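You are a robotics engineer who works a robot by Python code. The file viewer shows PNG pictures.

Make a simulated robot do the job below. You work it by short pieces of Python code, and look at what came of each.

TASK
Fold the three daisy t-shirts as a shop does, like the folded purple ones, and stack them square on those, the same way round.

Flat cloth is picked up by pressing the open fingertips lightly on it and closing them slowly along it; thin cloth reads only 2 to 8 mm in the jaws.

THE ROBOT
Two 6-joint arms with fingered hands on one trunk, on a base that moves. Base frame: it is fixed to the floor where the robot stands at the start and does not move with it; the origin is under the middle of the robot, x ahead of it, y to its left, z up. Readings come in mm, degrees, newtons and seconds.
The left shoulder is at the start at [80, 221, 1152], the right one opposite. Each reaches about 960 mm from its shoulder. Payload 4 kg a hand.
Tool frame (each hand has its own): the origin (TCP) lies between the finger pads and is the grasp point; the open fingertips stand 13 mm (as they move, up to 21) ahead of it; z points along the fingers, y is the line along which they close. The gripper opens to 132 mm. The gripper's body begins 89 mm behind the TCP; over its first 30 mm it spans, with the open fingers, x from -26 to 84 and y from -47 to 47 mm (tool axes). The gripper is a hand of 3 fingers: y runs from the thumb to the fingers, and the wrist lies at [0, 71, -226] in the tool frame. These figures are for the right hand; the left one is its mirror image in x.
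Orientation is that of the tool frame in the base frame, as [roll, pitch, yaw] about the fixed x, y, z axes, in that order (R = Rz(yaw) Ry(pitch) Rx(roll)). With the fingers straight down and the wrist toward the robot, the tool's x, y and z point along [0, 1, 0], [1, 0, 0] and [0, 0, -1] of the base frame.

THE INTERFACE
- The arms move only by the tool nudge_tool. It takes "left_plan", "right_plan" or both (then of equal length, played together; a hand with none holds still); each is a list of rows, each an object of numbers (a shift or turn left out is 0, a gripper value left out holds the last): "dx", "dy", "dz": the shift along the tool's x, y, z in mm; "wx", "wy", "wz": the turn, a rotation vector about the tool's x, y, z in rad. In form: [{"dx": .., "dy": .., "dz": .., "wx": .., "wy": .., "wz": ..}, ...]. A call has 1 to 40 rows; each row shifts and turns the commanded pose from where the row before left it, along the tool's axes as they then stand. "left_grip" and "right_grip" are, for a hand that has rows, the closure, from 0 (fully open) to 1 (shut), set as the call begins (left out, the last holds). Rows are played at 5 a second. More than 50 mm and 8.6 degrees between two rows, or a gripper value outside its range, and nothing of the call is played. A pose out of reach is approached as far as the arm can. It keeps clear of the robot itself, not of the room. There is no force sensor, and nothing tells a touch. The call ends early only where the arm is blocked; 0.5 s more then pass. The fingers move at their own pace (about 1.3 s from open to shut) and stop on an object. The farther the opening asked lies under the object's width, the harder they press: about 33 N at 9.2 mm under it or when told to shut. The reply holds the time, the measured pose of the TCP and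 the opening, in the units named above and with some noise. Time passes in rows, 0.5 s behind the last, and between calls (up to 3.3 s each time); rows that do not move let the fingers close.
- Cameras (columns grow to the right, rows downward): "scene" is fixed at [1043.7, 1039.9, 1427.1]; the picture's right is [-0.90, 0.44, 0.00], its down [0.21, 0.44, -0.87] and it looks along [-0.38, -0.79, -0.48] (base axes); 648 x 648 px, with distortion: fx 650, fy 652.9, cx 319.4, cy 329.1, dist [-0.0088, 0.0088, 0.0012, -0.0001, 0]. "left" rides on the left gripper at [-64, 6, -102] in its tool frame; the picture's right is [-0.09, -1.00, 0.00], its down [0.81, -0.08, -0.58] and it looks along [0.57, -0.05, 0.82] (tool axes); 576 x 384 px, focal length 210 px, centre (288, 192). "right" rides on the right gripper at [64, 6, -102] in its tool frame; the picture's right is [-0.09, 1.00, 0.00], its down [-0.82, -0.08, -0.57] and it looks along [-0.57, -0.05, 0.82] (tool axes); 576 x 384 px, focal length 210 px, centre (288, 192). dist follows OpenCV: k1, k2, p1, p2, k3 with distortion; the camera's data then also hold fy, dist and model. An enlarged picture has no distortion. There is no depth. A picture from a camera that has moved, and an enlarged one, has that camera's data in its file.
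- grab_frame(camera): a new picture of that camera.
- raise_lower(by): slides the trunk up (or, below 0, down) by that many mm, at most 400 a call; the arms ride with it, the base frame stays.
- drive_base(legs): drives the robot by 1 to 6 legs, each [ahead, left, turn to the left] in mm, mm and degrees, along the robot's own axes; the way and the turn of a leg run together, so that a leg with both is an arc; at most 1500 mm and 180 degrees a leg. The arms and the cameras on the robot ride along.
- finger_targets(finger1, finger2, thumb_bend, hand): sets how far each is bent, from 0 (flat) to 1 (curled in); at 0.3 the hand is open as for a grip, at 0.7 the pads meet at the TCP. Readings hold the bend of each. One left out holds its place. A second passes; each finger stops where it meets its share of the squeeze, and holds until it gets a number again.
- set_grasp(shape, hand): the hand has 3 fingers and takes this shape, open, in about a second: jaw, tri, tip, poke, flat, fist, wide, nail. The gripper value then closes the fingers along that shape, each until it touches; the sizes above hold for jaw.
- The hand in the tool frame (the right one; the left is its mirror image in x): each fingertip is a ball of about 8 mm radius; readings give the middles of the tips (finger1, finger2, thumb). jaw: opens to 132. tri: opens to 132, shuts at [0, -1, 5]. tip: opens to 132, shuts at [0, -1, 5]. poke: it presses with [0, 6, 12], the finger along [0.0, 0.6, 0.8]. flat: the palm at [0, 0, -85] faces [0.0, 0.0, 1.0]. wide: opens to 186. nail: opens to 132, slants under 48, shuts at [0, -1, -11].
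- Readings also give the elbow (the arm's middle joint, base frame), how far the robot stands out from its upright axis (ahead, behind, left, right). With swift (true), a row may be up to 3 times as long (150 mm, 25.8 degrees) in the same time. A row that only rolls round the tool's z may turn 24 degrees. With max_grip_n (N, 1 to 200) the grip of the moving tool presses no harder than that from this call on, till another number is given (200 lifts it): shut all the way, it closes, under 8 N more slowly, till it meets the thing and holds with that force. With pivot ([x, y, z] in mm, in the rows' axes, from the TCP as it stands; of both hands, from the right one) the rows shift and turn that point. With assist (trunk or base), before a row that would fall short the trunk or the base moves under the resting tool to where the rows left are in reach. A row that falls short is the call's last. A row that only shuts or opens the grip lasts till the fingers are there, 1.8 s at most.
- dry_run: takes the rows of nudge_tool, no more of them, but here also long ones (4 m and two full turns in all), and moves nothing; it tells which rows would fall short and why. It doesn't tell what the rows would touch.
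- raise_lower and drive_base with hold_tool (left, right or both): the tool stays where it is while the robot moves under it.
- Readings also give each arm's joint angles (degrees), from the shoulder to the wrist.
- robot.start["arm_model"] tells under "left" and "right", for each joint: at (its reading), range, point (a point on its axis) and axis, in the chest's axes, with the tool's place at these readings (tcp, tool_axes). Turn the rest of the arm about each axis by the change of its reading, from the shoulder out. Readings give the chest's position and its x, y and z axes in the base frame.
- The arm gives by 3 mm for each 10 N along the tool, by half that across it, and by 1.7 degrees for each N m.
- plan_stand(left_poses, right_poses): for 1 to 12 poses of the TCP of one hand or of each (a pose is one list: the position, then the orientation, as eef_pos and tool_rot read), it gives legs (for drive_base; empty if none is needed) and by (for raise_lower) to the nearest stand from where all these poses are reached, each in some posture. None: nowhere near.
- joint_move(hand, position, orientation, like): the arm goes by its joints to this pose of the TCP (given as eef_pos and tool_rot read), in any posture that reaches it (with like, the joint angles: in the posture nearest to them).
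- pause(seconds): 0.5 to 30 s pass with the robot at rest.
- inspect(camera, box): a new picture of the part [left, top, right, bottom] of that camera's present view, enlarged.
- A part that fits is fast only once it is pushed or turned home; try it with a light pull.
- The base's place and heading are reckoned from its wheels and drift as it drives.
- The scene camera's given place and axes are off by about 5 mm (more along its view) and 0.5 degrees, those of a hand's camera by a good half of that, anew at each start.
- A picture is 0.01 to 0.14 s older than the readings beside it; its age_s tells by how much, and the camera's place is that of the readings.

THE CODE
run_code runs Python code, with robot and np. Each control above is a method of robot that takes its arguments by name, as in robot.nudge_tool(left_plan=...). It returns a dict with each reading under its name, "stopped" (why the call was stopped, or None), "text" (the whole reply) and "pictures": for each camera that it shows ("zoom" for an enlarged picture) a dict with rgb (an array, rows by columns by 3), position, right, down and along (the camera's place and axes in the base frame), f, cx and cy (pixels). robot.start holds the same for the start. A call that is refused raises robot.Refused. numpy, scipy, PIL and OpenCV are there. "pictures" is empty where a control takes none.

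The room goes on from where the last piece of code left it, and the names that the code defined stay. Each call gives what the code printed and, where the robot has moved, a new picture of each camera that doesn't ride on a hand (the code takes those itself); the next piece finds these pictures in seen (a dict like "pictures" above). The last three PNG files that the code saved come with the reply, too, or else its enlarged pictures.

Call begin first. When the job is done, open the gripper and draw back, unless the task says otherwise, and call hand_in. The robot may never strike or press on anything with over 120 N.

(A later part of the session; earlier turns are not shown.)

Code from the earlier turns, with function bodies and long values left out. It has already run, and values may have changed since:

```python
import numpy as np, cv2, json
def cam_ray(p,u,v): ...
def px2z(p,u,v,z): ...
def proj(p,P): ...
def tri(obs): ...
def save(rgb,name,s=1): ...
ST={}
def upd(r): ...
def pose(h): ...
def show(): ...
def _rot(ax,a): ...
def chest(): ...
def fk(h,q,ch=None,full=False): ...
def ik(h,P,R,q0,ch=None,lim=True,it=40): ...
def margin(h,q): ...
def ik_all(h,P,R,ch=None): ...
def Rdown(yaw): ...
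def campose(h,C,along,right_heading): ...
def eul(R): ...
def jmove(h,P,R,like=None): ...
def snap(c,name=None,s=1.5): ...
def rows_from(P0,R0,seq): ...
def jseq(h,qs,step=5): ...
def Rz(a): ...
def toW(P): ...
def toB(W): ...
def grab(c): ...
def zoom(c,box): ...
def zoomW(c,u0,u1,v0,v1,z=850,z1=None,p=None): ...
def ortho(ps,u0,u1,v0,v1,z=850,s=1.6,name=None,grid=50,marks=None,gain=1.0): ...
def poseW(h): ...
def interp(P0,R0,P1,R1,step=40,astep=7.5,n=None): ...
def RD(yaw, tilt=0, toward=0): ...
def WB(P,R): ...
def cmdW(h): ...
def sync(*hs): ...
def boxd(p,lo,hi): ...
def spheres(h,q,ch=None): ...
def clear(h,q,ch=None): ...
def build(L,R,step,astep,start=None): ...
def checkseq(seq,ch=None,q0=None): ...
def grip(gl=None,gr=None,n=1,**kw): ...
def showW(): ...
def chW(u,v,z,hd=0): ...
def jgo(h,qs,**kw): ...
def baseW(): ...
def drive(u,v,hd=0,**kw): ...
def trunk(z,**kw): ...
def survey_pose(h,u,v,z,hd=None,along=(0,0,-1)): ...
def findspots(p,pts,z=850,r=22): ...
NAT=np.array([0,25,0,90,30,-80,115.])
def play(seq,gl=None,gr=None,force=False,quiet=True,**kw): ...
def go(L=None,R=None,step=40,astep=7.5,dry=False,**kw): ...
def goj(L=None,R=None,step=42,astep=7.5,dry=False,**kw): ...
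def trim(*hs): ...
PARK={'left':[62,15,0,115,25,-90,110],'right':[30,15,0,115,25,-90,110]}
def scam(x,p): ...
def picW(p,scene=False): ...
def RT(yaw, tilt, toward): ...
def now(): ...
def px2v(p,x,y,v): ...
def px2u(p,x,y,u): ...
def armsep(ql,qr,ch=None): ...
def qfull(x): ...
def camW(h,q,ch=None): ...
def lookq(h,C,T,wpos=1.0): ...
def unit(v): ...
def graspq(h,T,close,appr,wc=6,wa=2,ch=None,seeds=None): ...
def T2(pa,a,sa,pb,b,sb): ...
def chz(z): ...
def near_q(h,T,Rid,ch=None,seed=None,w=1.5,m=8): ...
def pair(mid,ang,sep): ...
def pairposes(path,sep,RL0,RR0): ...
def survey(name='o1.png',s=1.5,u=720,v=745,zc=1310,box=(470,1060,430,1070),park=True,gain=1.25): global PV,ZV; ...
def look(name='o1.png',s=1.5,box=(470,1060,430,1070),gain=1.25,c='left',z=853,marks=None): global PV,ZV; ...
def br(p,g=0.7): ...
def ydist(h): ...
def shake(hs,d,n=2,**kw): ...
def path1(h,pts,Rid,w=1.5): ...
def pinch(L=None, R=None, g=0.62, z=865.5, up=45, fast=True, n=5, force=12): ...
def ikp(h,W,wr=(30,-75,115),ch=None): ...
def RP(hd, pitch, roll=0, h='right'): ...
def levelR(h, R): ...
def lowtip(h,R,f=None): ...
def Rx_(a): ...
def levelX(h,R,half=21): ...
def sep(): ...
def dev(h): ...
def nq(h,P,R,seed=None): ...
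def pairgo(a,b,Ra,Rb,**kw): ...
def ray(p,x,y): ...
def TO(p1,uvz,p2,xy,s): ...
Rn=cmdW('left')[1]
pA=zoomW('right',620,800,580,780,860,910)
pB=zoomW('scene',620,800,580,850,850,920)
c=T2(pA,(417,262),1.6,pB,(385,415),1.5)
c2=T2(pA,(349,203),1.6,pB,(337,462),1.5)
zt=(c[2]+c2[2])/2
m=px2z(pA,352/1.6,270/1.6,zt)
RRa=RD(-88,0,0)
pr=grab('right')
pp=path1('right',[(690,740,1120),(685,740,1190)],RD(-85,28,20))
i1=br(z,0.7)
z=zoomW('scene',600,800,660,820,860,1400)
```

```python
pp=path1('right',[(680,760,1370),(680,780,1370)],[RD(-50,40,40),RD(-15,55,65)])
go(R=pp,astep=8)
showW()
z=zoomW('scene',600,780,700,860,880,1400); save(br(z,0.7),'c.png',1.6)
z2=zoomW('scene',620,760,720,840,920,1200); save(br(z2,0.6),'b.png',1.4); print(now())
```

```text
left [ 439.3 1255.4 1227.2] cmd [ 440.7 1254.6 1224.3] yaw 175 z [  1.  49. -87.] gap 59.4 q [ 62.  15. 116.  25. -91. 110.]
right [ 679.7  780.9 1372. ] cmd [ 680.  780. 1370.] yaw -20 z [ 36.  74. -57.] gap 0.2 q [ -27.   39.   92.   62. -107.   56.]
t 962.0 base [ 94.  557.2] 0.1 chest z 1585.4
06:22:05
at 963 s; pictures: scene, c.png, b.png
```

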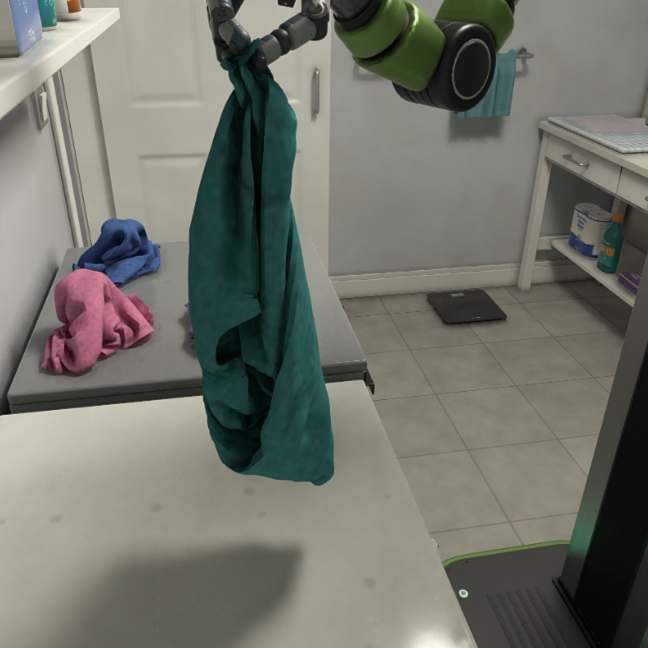

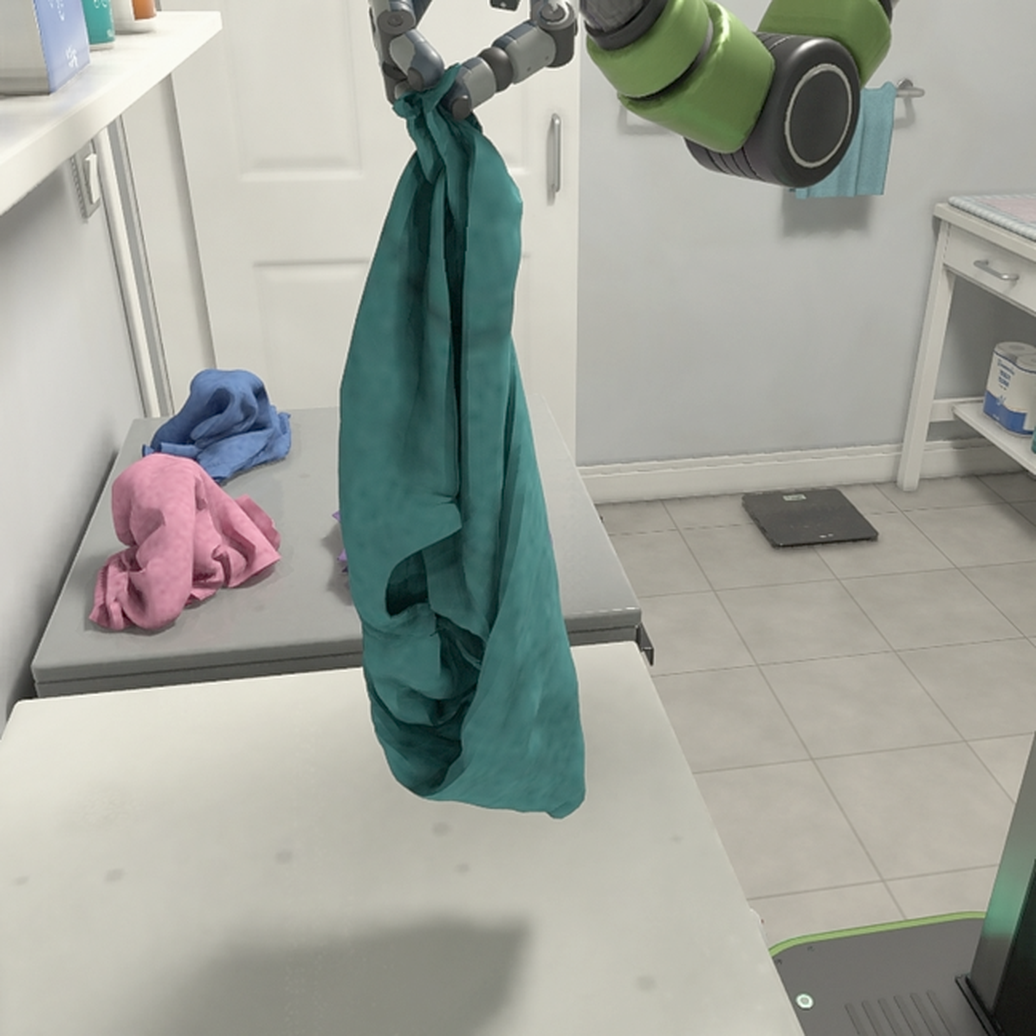

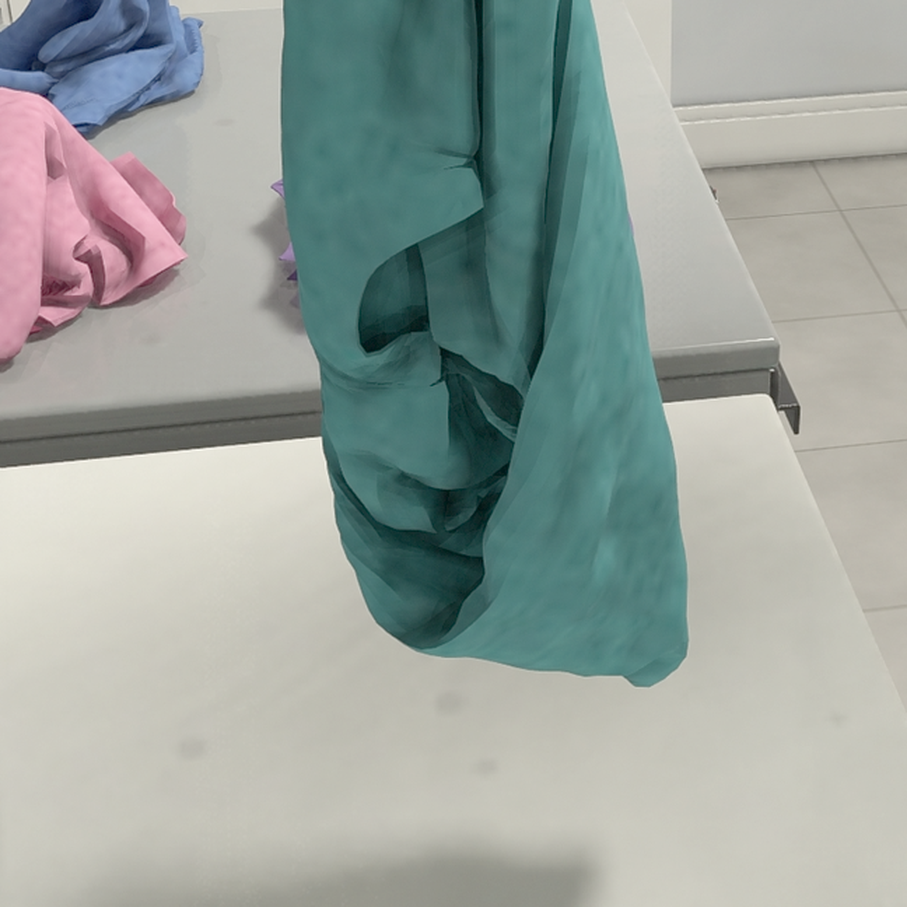

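```python
pts=[(720,900,1360),(730,930,1300),(715,800,1140),(700,660,1000),(685,520,900)]
pp=path1('right',pts,[RD(-15,55,65),RD(-15,55,65),RD(-15,40,65),RD(-15,35,65),RD(-20,30,65)])
go(R=pp,step=45,astep=8)
Rn=cmdW('right')[1]
grip(gr=0.55,n=2)
go(R=[((680,495,965),Rn)],step=30)
trunk(1470)
survey(u=720,v=745,box=(540,900,480,1040),s=2.0)
print(now())
pA=zoomW('left',620,820,760,980,860,900); save(br(pA,0.6),'a.png',1.6)
pB=zoomW('scene',630,820,720,900,850,920); save(br(pB,0.6),'b.png',1.4)
```

```text
dev right [ 4.7  1.8 -0.6]
dev right [ -3.6   2.1 -14.4]
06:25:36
at 978 s; pictures: scene, o1.png, a.png, b.png
```

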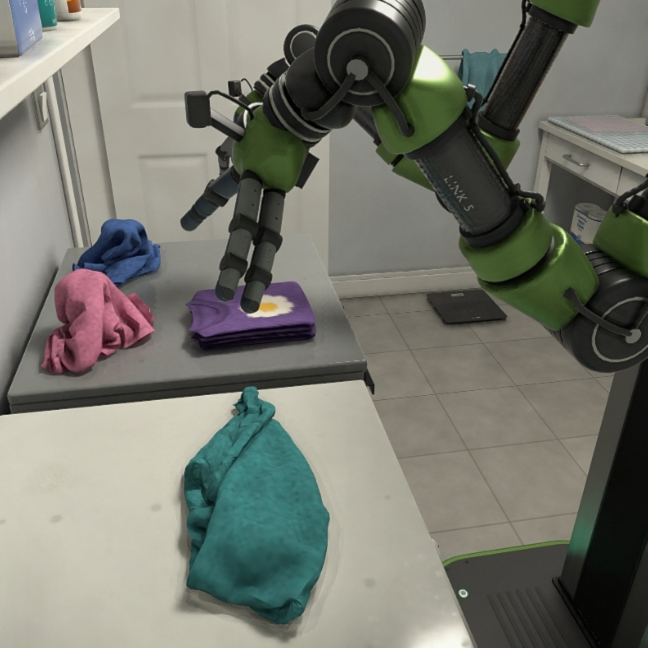

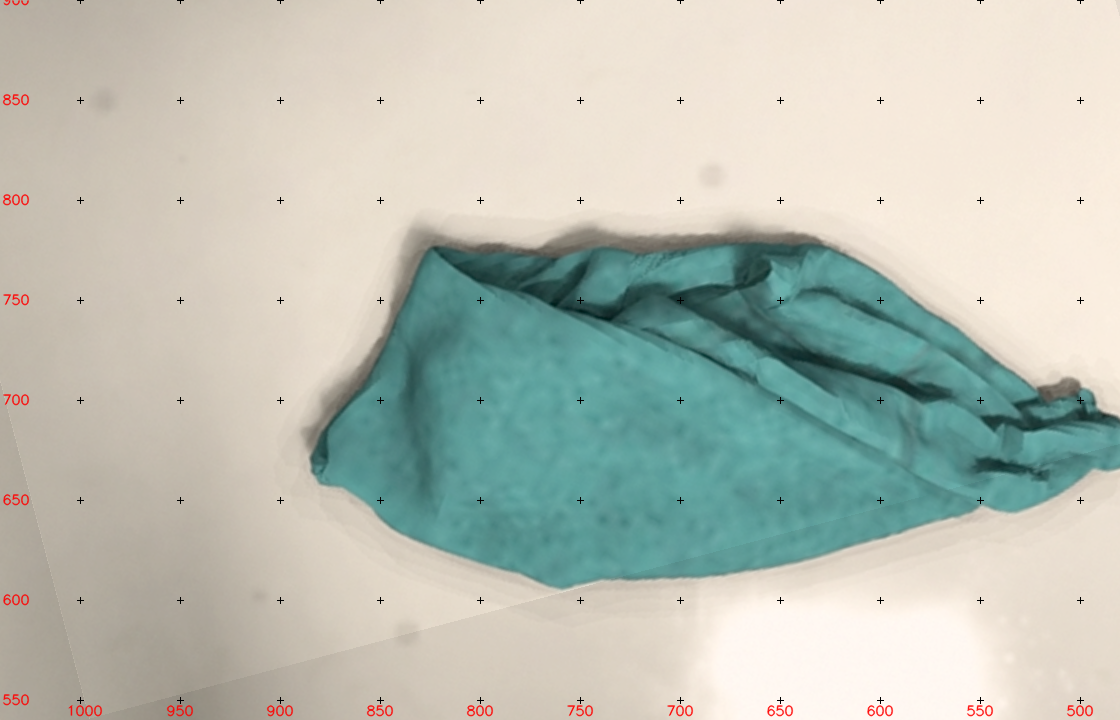

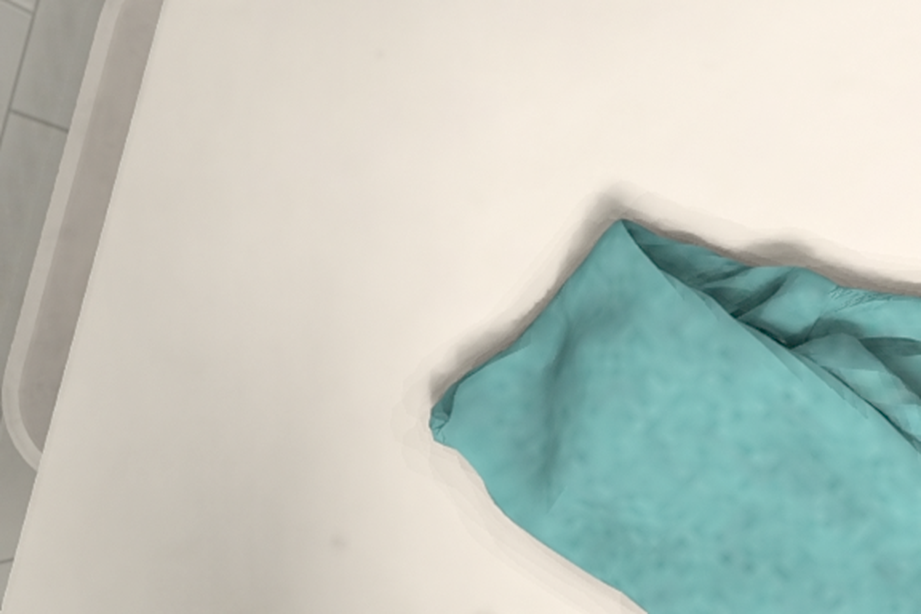

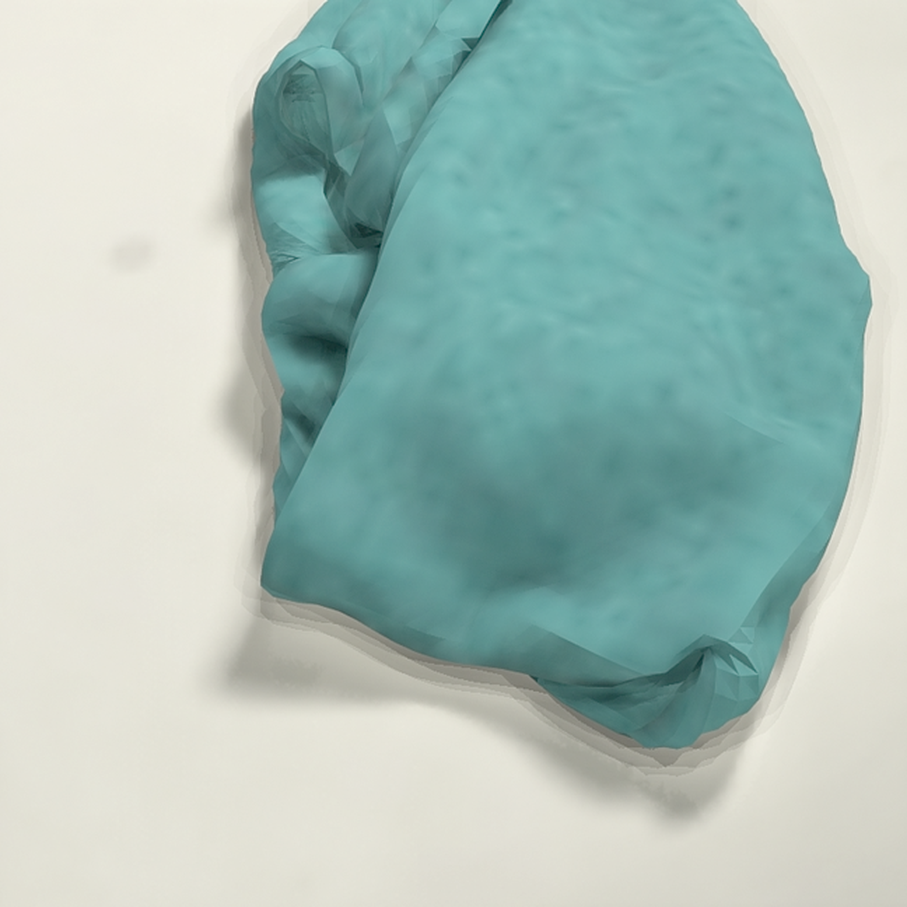

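```python
upd(robot.set_grasp(shape='jaw',hand='left'))
trunk(1400)
goj(L=((735,740,975),RD(115,20,0)),gl=0.1)
pA=zoomW('left',720,800,660,820,860,890)
goj(L=((790,760,965),RD(140,5,-60)))
pC=zoomW('left',720,800,660,820,860,890)
save(np.hstack([br(pA,0.6),br(pC,0.6)]),'a.png',1.4)
ortho([pC],700,810,640,840,z=878,s=5.5,name='o1.png',grid=25,gain=1.5)
```

```text
at 984 s; pictures: scene, a.png, o1.png
```

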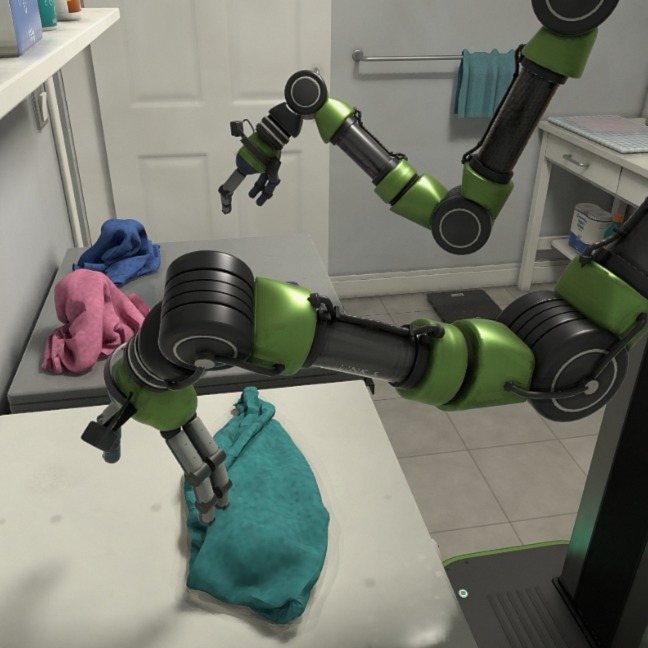

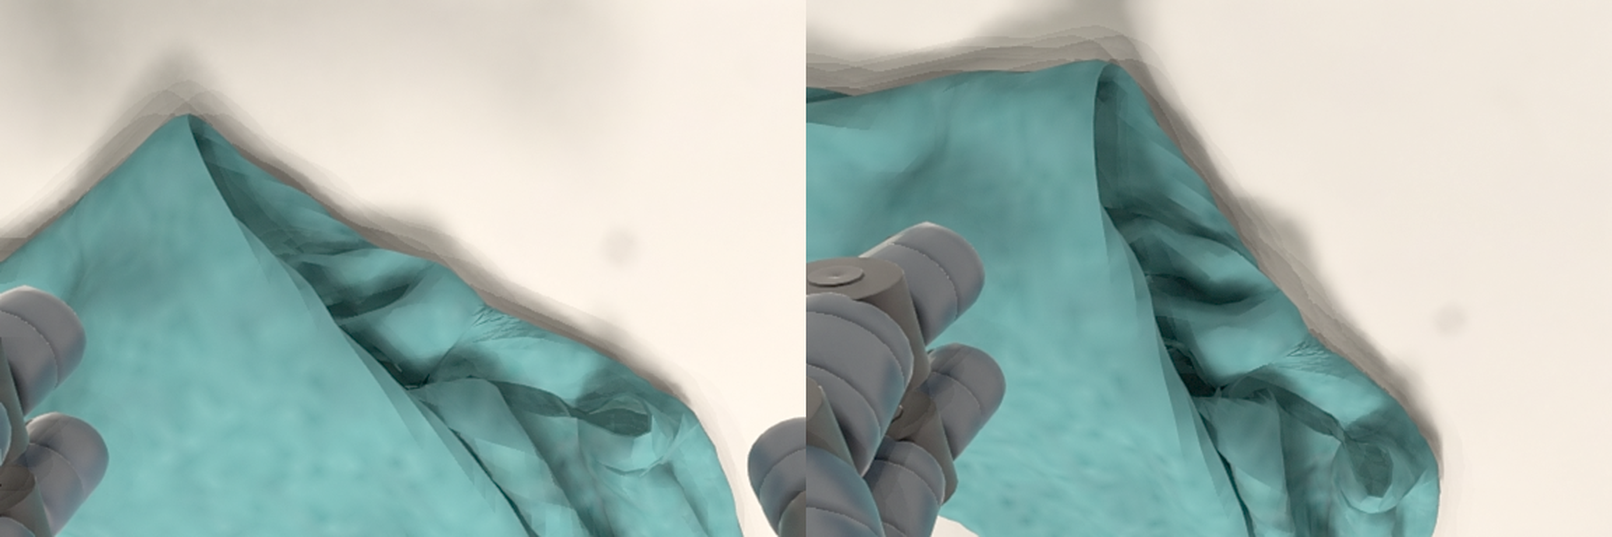

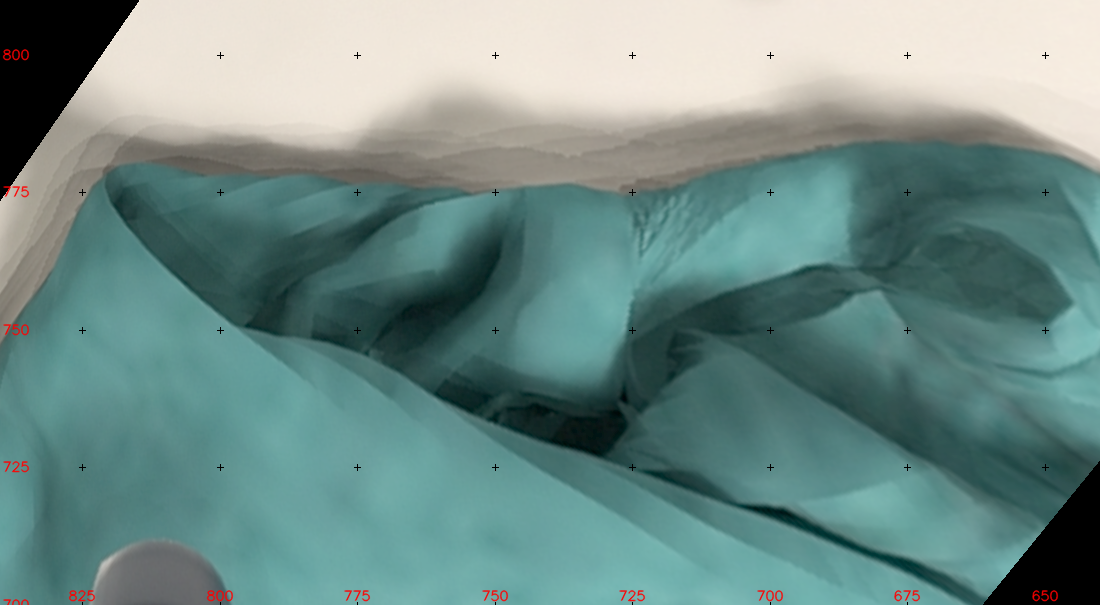

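```python
c=T2(pA,(415,388),1.4,pC,(412,395),1.4)
c2=T2(pA,(485,308),1.4,pC,(503,343),1.4)
RLa=RD(100,3,0)
go(L=[((755,740,925),RLa)],gl=0.76)
go(L=[((755,740,873),RLa)],step=18)
pl=grab('left'); save(br(pl,0.7),'a.png',1.5)
grip(gl=1.0,n=4,max_grip_n=18)
go(L=[((765,735,930),RLa),((740,745,1040),RD(110,10,0)),((700,760,1170),RD(115,25,0))],step=35)
print(ydist('left'),now())
trunk(1570)
shake(['left'],(0,0,-130),3)
print(ydist('left'),now()); showW()
z=zoomW('scene',600,800,680,840,880,1370); save(br(z,0.7),'c.png',1.6)
```

```text
[739.3 732.  889.1] [1.1, 1.1]
[770.5 721.3 873. ] [0.6, 0.6]
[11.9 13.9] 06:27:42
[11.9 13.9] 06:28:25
left [ 701.4  761.  1341.9] cmd [ 699.1  759.8 1338.6] yaw 113 z [ 42.   0. -91.] gap 0.0 q [   6.   27.  124.   42. -105.  128.]
right [ 648.8   83.8 1198.8] cmd [ 649.4   82.6 1198.7] yaw -142 z [ 27. -42. -86.] gap 58.8 q [ 30.  13. 117.  24. -89. 110.]
t 997.5 base [ 94.  557.2] 0.1 chest z 1569.5
at 999 s; pictures: scene, a.png, c.png
```

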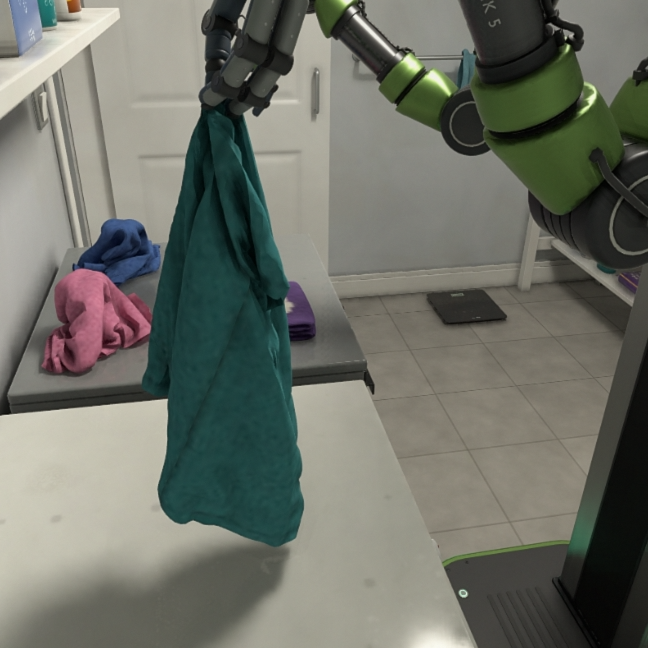

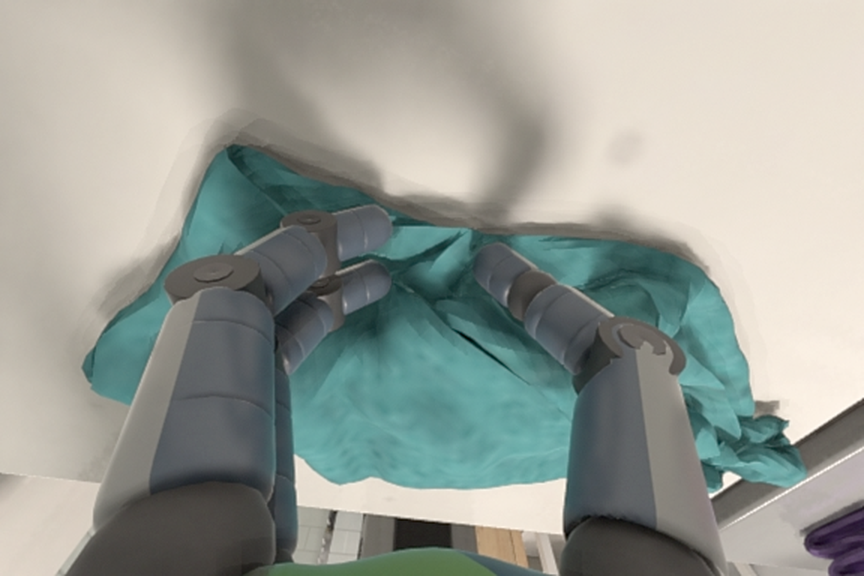

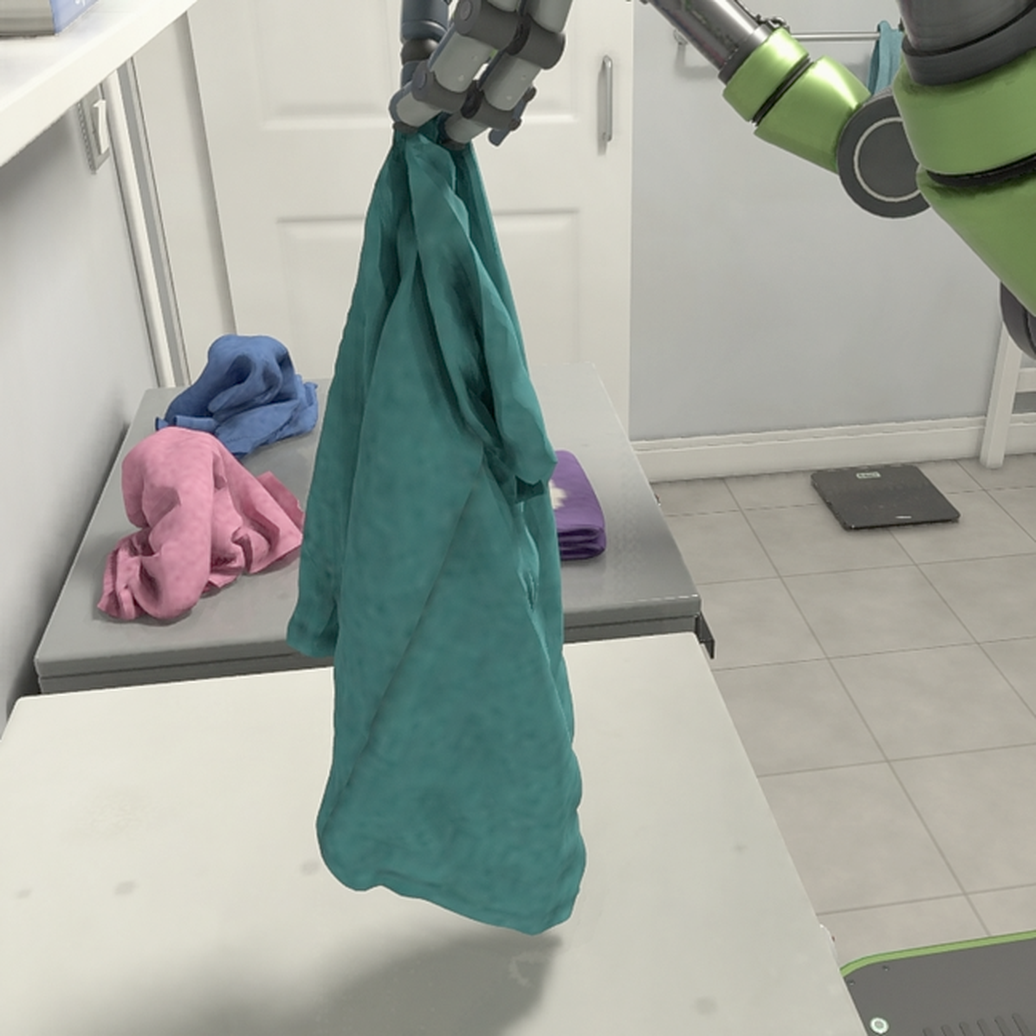

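```python
pB=zoomW('scene',620,760,730,830,1100,1360)
Rr=RP(35,-5,0,'right'); P=np.array([560,665,1230.])
q,_,e,a=near_q('right',P,Rr,None,NAT); print(q,e,a,armsep(np.array(ST['left_joint angles']),q))
goj(R=q,gr=0.1,step=48,astep=8.3)
pr=grab('right'); save(br(pr,0.6),'a.png',2); save(br(pB,0.6),'b.png',1.5); showW()
```

```text
[-30.3 -15.6   0.  116.   81.1 -45.2  11.8] 0.00020545502902970356 3.0021000962113193 (79, 'elbow/thumb')
left [ 701.9  761.2 1341.2] cmd [ 699.1  759.8 1338.6] yaw 113 z [ 42.   0. -91.] gap 0.0 q [   6.   27.  123.   42. -105.  128.]
right [ 561.3  666.7 1230.8] cmd [ 560.  665. 1230.] yaw -55 z [82. 57.  3.] gap 119.5 q [-31. -16. 116.  80. -45.  12.]
t 1004.8 base [ 94.  557.2] 0.1 chest z 1570.1
at 1005 s; pictures: scene, a.png, b.png
```

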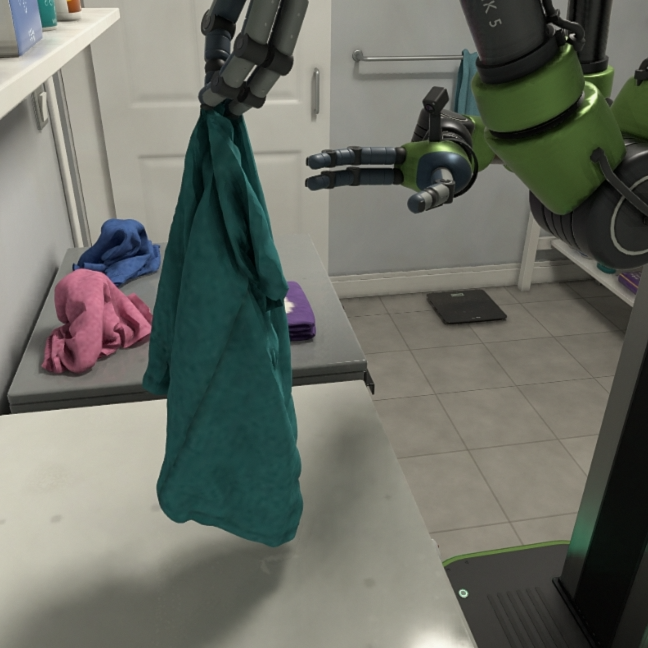

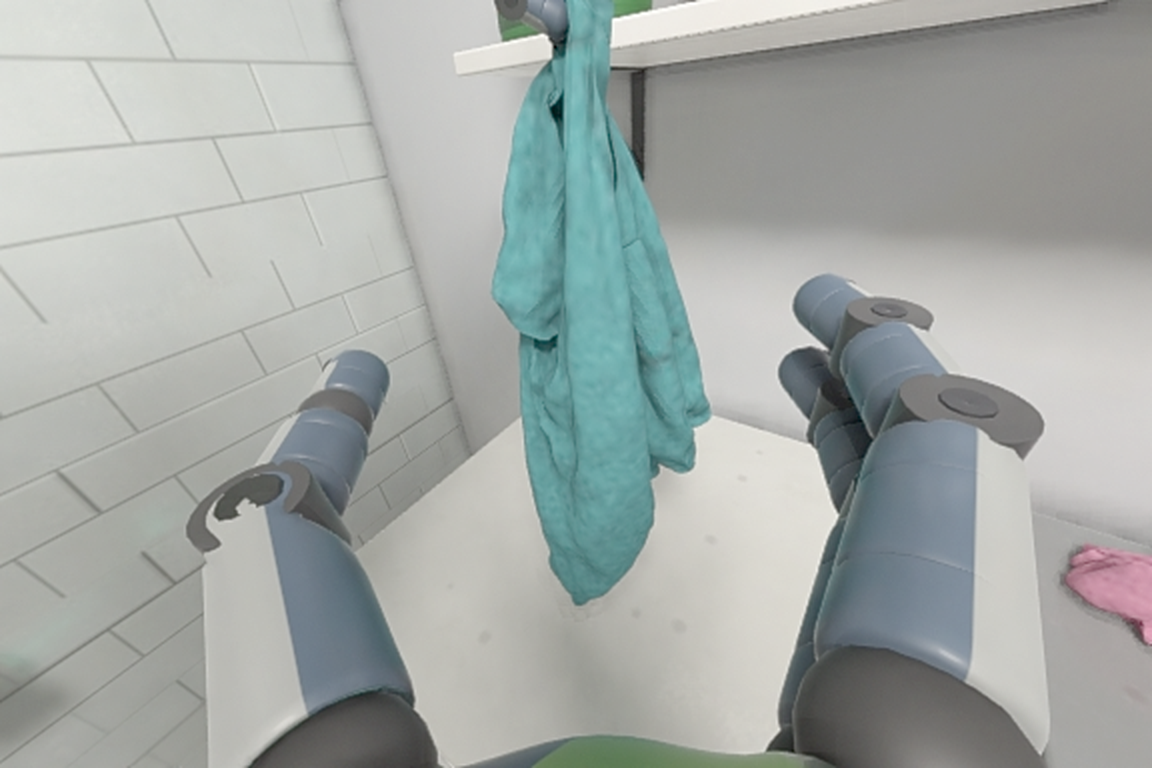

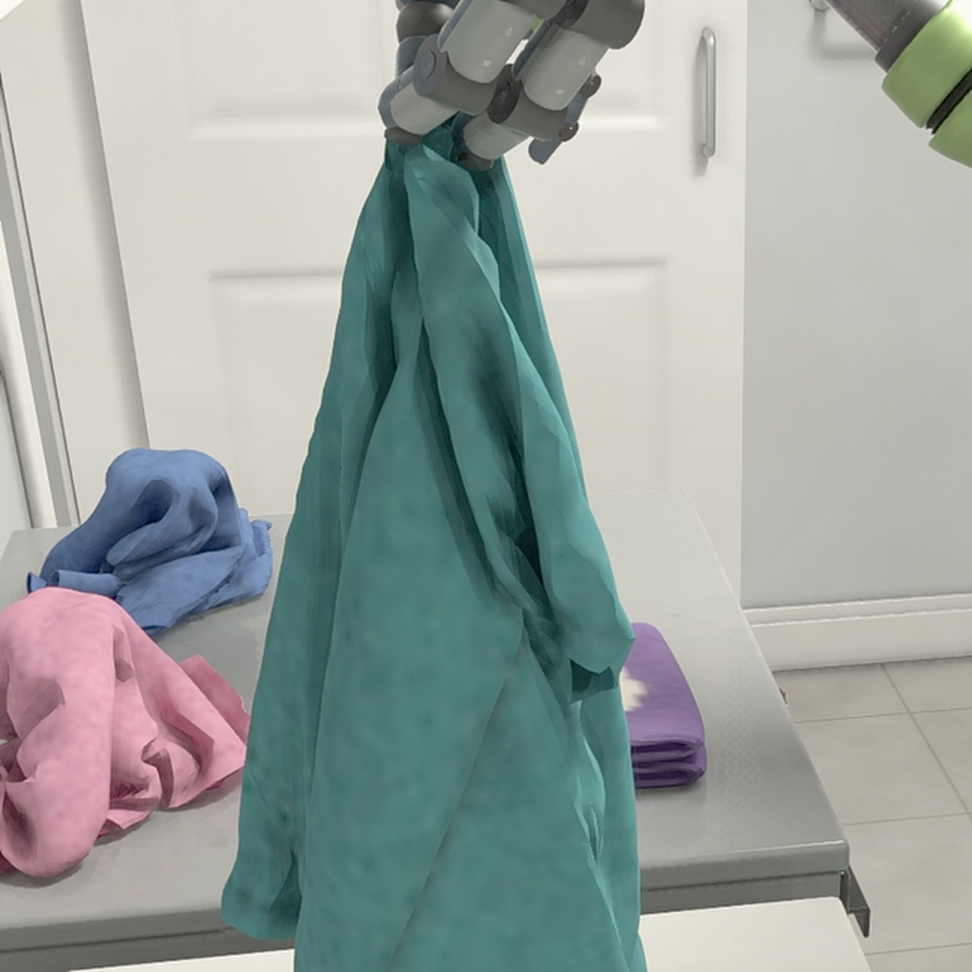

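```python
pp=path1('left',[(700,760,1345),(700,760,1345)],[RD(140,20,-10),RD(172,22,-60)])
go(L=pp,astep=8)
showW()
pA=zoom('right',[200,0,380,200]); pB=zoomW('scene',630,760,730,800,1120,1360)
save(br(pA,0.6),'a.png',1.8); save(br(pB,0.6),'b.png',1.5)
```

```text
left [ 701.3  760.4 1345.9] cmd [ 700.  760. 1345.] yaw 153 z [ 32. -18. -93.] gap 0.0 q [  7.  26. 125.  31. -94. 164.]
right [ 561.2  666.8 1230.7] cmd [ 560.  665. 1230.] yaw -55 z [82. 57.  3.] gap 119.5 q [-30. -16. 116.  80. -45.  12.]
t 1006.6 base [ 94.  557.2] 0.1 chest z 1570.1
at 1007 s; pictures: scene, a.png, b.png
```

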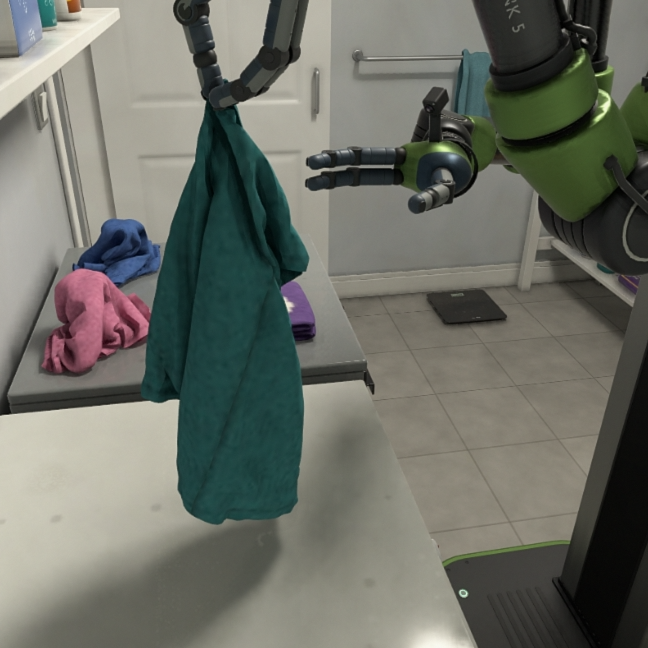

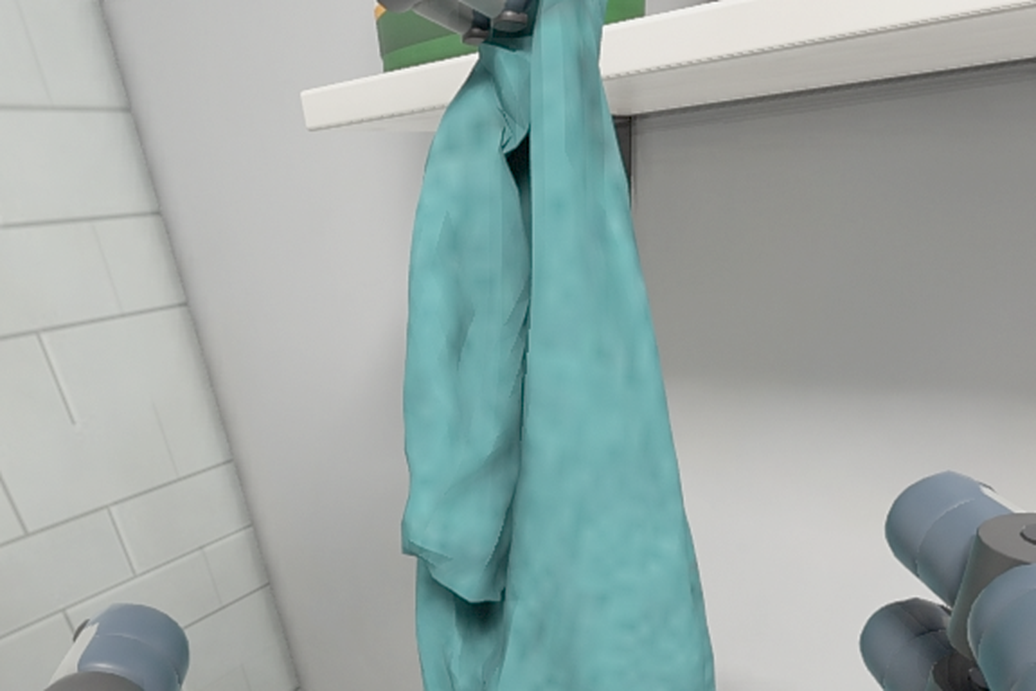

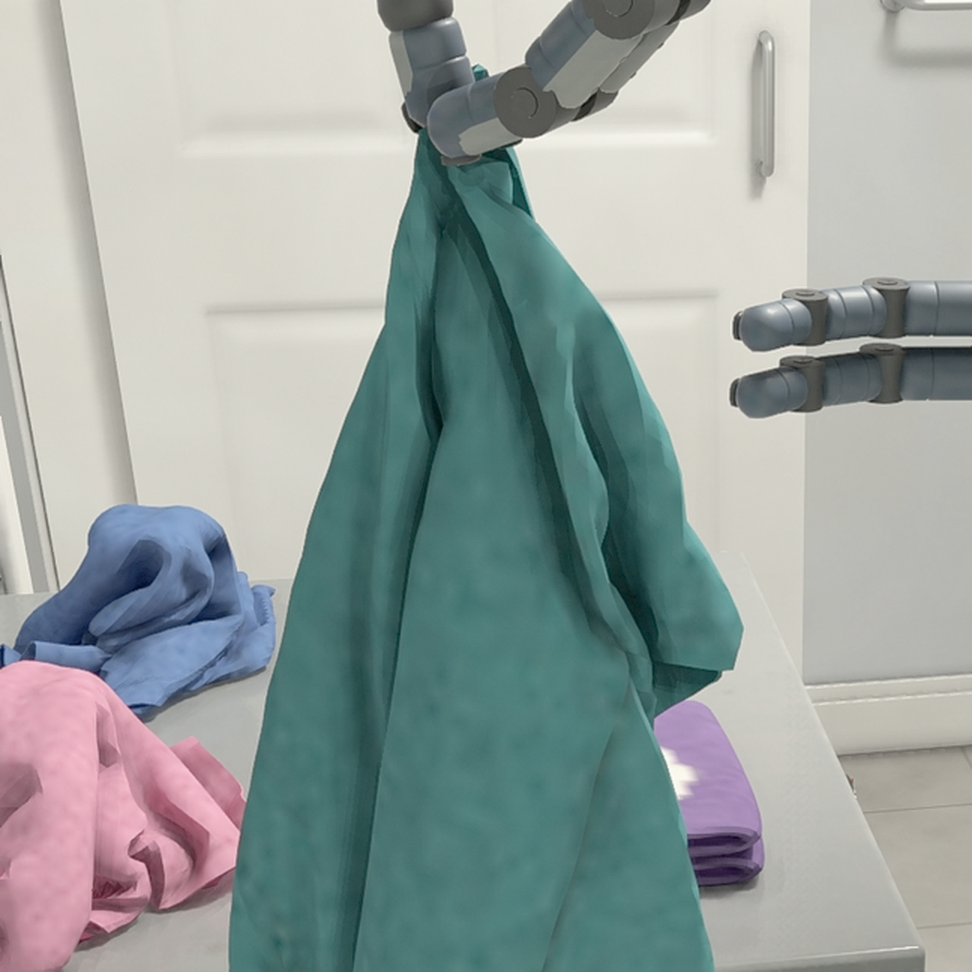

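```python
pp=path1('left',[(700,770,1345),(700,780,1345),(700,790,1345)],[RD(140,20,-10),RD(105,28,0),RD(70,35,-10)])
Rr=RP(60,-3,0,'right'); P=np.array([635,600,1130.])
q,Rr,e,a=near_q('right',P,Rr)
go(L=pp,astep=8)
goj(R=q,step=48,astep=8.3)
showW()
pr=grab('right'); save(br(pr,0.6),'a.png',2)
pB=zoomW('scene',630,780,700,800,980,1360); save(br(pB,0.6),'b.png',1.5)
```

```text
left [ 700.5  790.2 1345.7] cmd [ 700.  790. 1345.] yaw 81 z [ 73. -11. -67.] gap 0.0 q [  16.   20.  127.   59. -108.   87.]
right [ 635.5  600.  1130.6] cmd [ 634.9  600.  1130.1] yaw -30 z [51. 86.  2.] gap 119.5 q [ -4.   5.  79.  90. -95.  -7.]
t 1013.2 base [ 94.1 557.2] 0.1 chest z 1568.8
at 1016 s; pictures: scene, a.png, b.png
```

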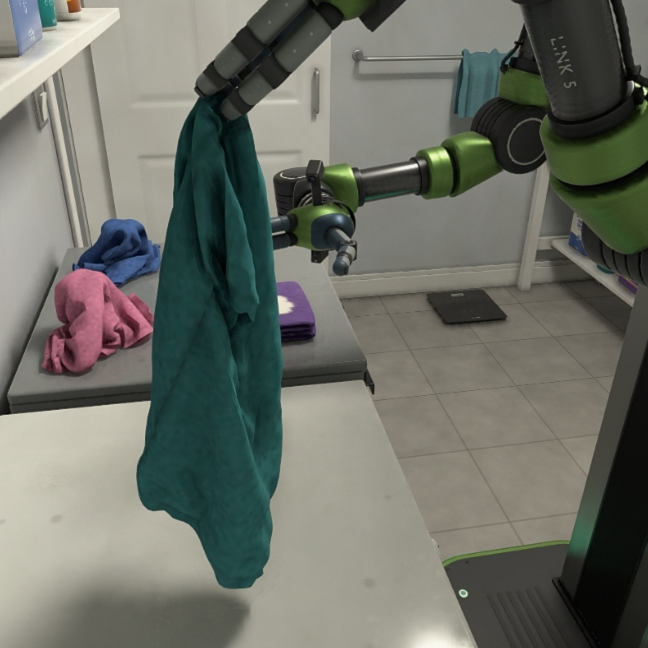

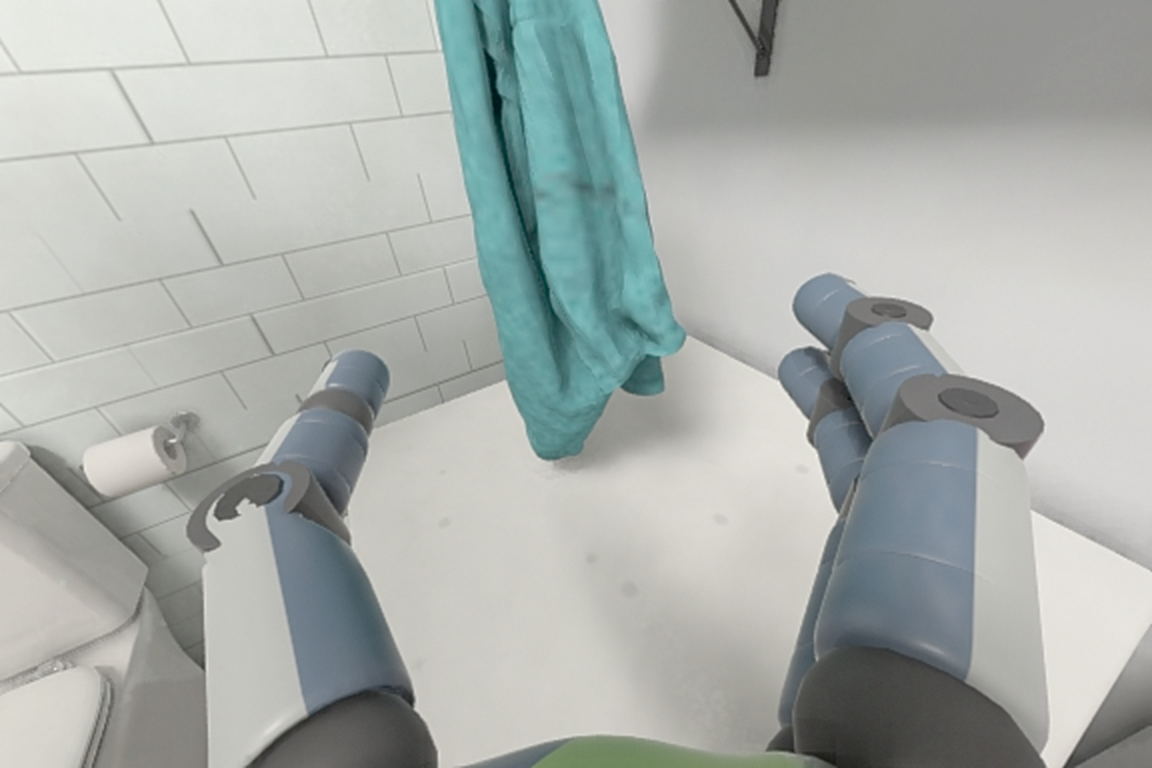

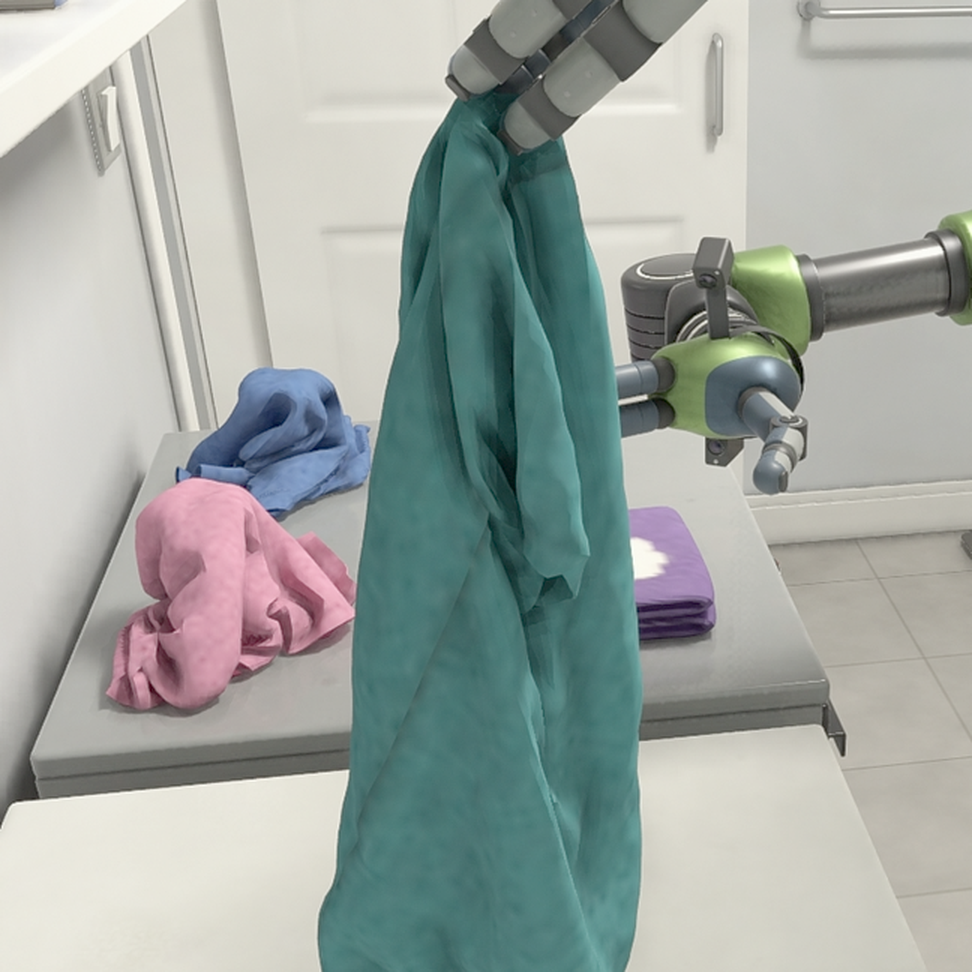

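```python
showW()
```

```text
left [ 700.5  790.2 1345.7] cmd [ 700.  790. 1345.] yaw 81 z [ 73. -11. -67.] gap 0.0 q [  16.   20.  127.   59. -108.   87.]
right [ 635.5  600.  1130.6] cmd [ 634.9  600.  1130.1] yaw -30 z [51. 86.  2.] gap 119.5 q [ -4.   5.  79.  90. -95.  -7.]
t 1013.2 base [ 94.1 557.2] 0.1 chest z 1568.8
at 1016 s; pictures: none, as the robot has not moved
```

```python
pr=grab('right'); save(br(pr,1.3) if True else pr['rgb'],'a.png',2)
ps=grab('scene'); save(ps['rgb'],'b.png',1.5)
```

```text
at 1021 s; pictures: a.png, b.png
```

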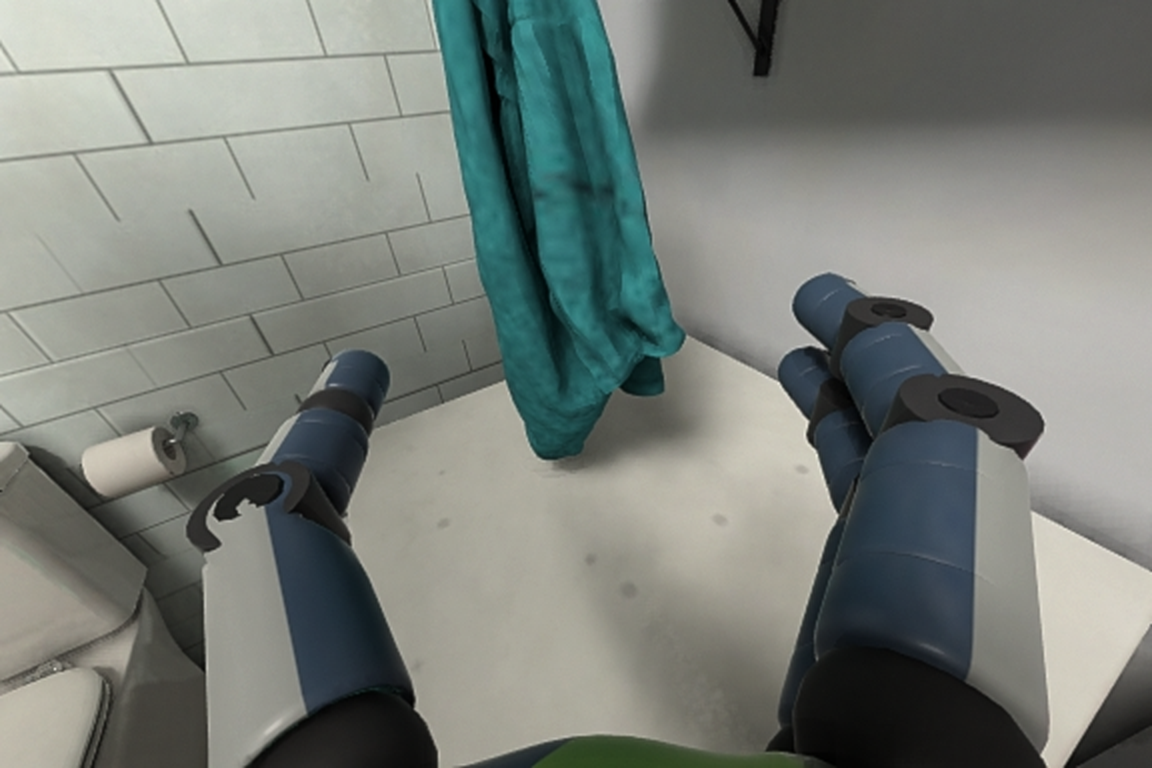

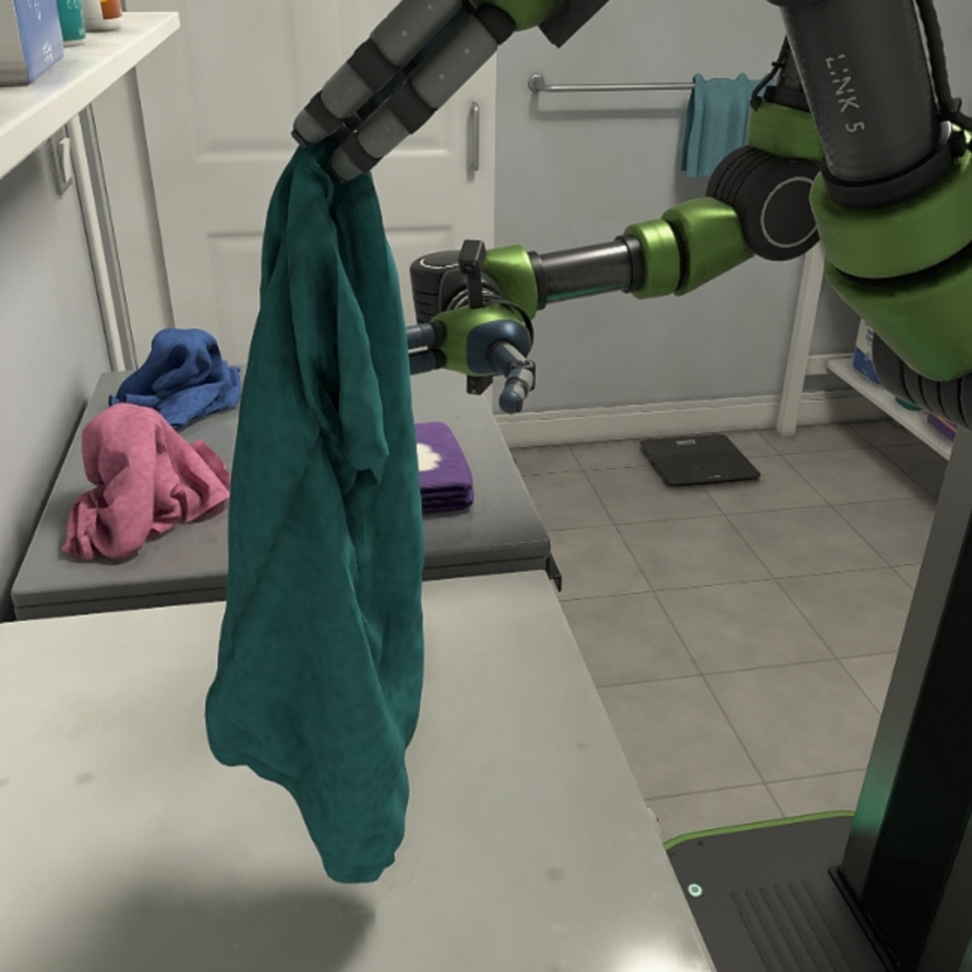

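```python
import time
t0=time.time()
pa=pr
go(R=path1('right',[[585,655,1200]],RP(42,-3,0,'right')))
pb=grab('right'); save(br(pb,1.3),'a.png',2)
zb=zoom('right',[200,0,400,200]); save(br(zb,1.3),'b.png',1.5)
showW(); print(time.time()-t0)
```

```text
left [ 701.4  789.7 1344.9] cmd [ 700.  790. 1345.] yaw 81 z [ 74. -11. -67.] gap 0.0 q [  16.   20.  127.   59. -107.   87.]
right [ 586.3  655.3 1199.5] cmd [ 585.  655. 1200.] yaw -48 z [75. 66.  1.] gap 119.5 q [-22. -11. 108.  86. -60.   7.]
t 1023.2 base [ 94.  557.2] 0.1 chest z 1569.2
53.85668444633484
at 1025 s; pictures: scene, a.png, b.png
```

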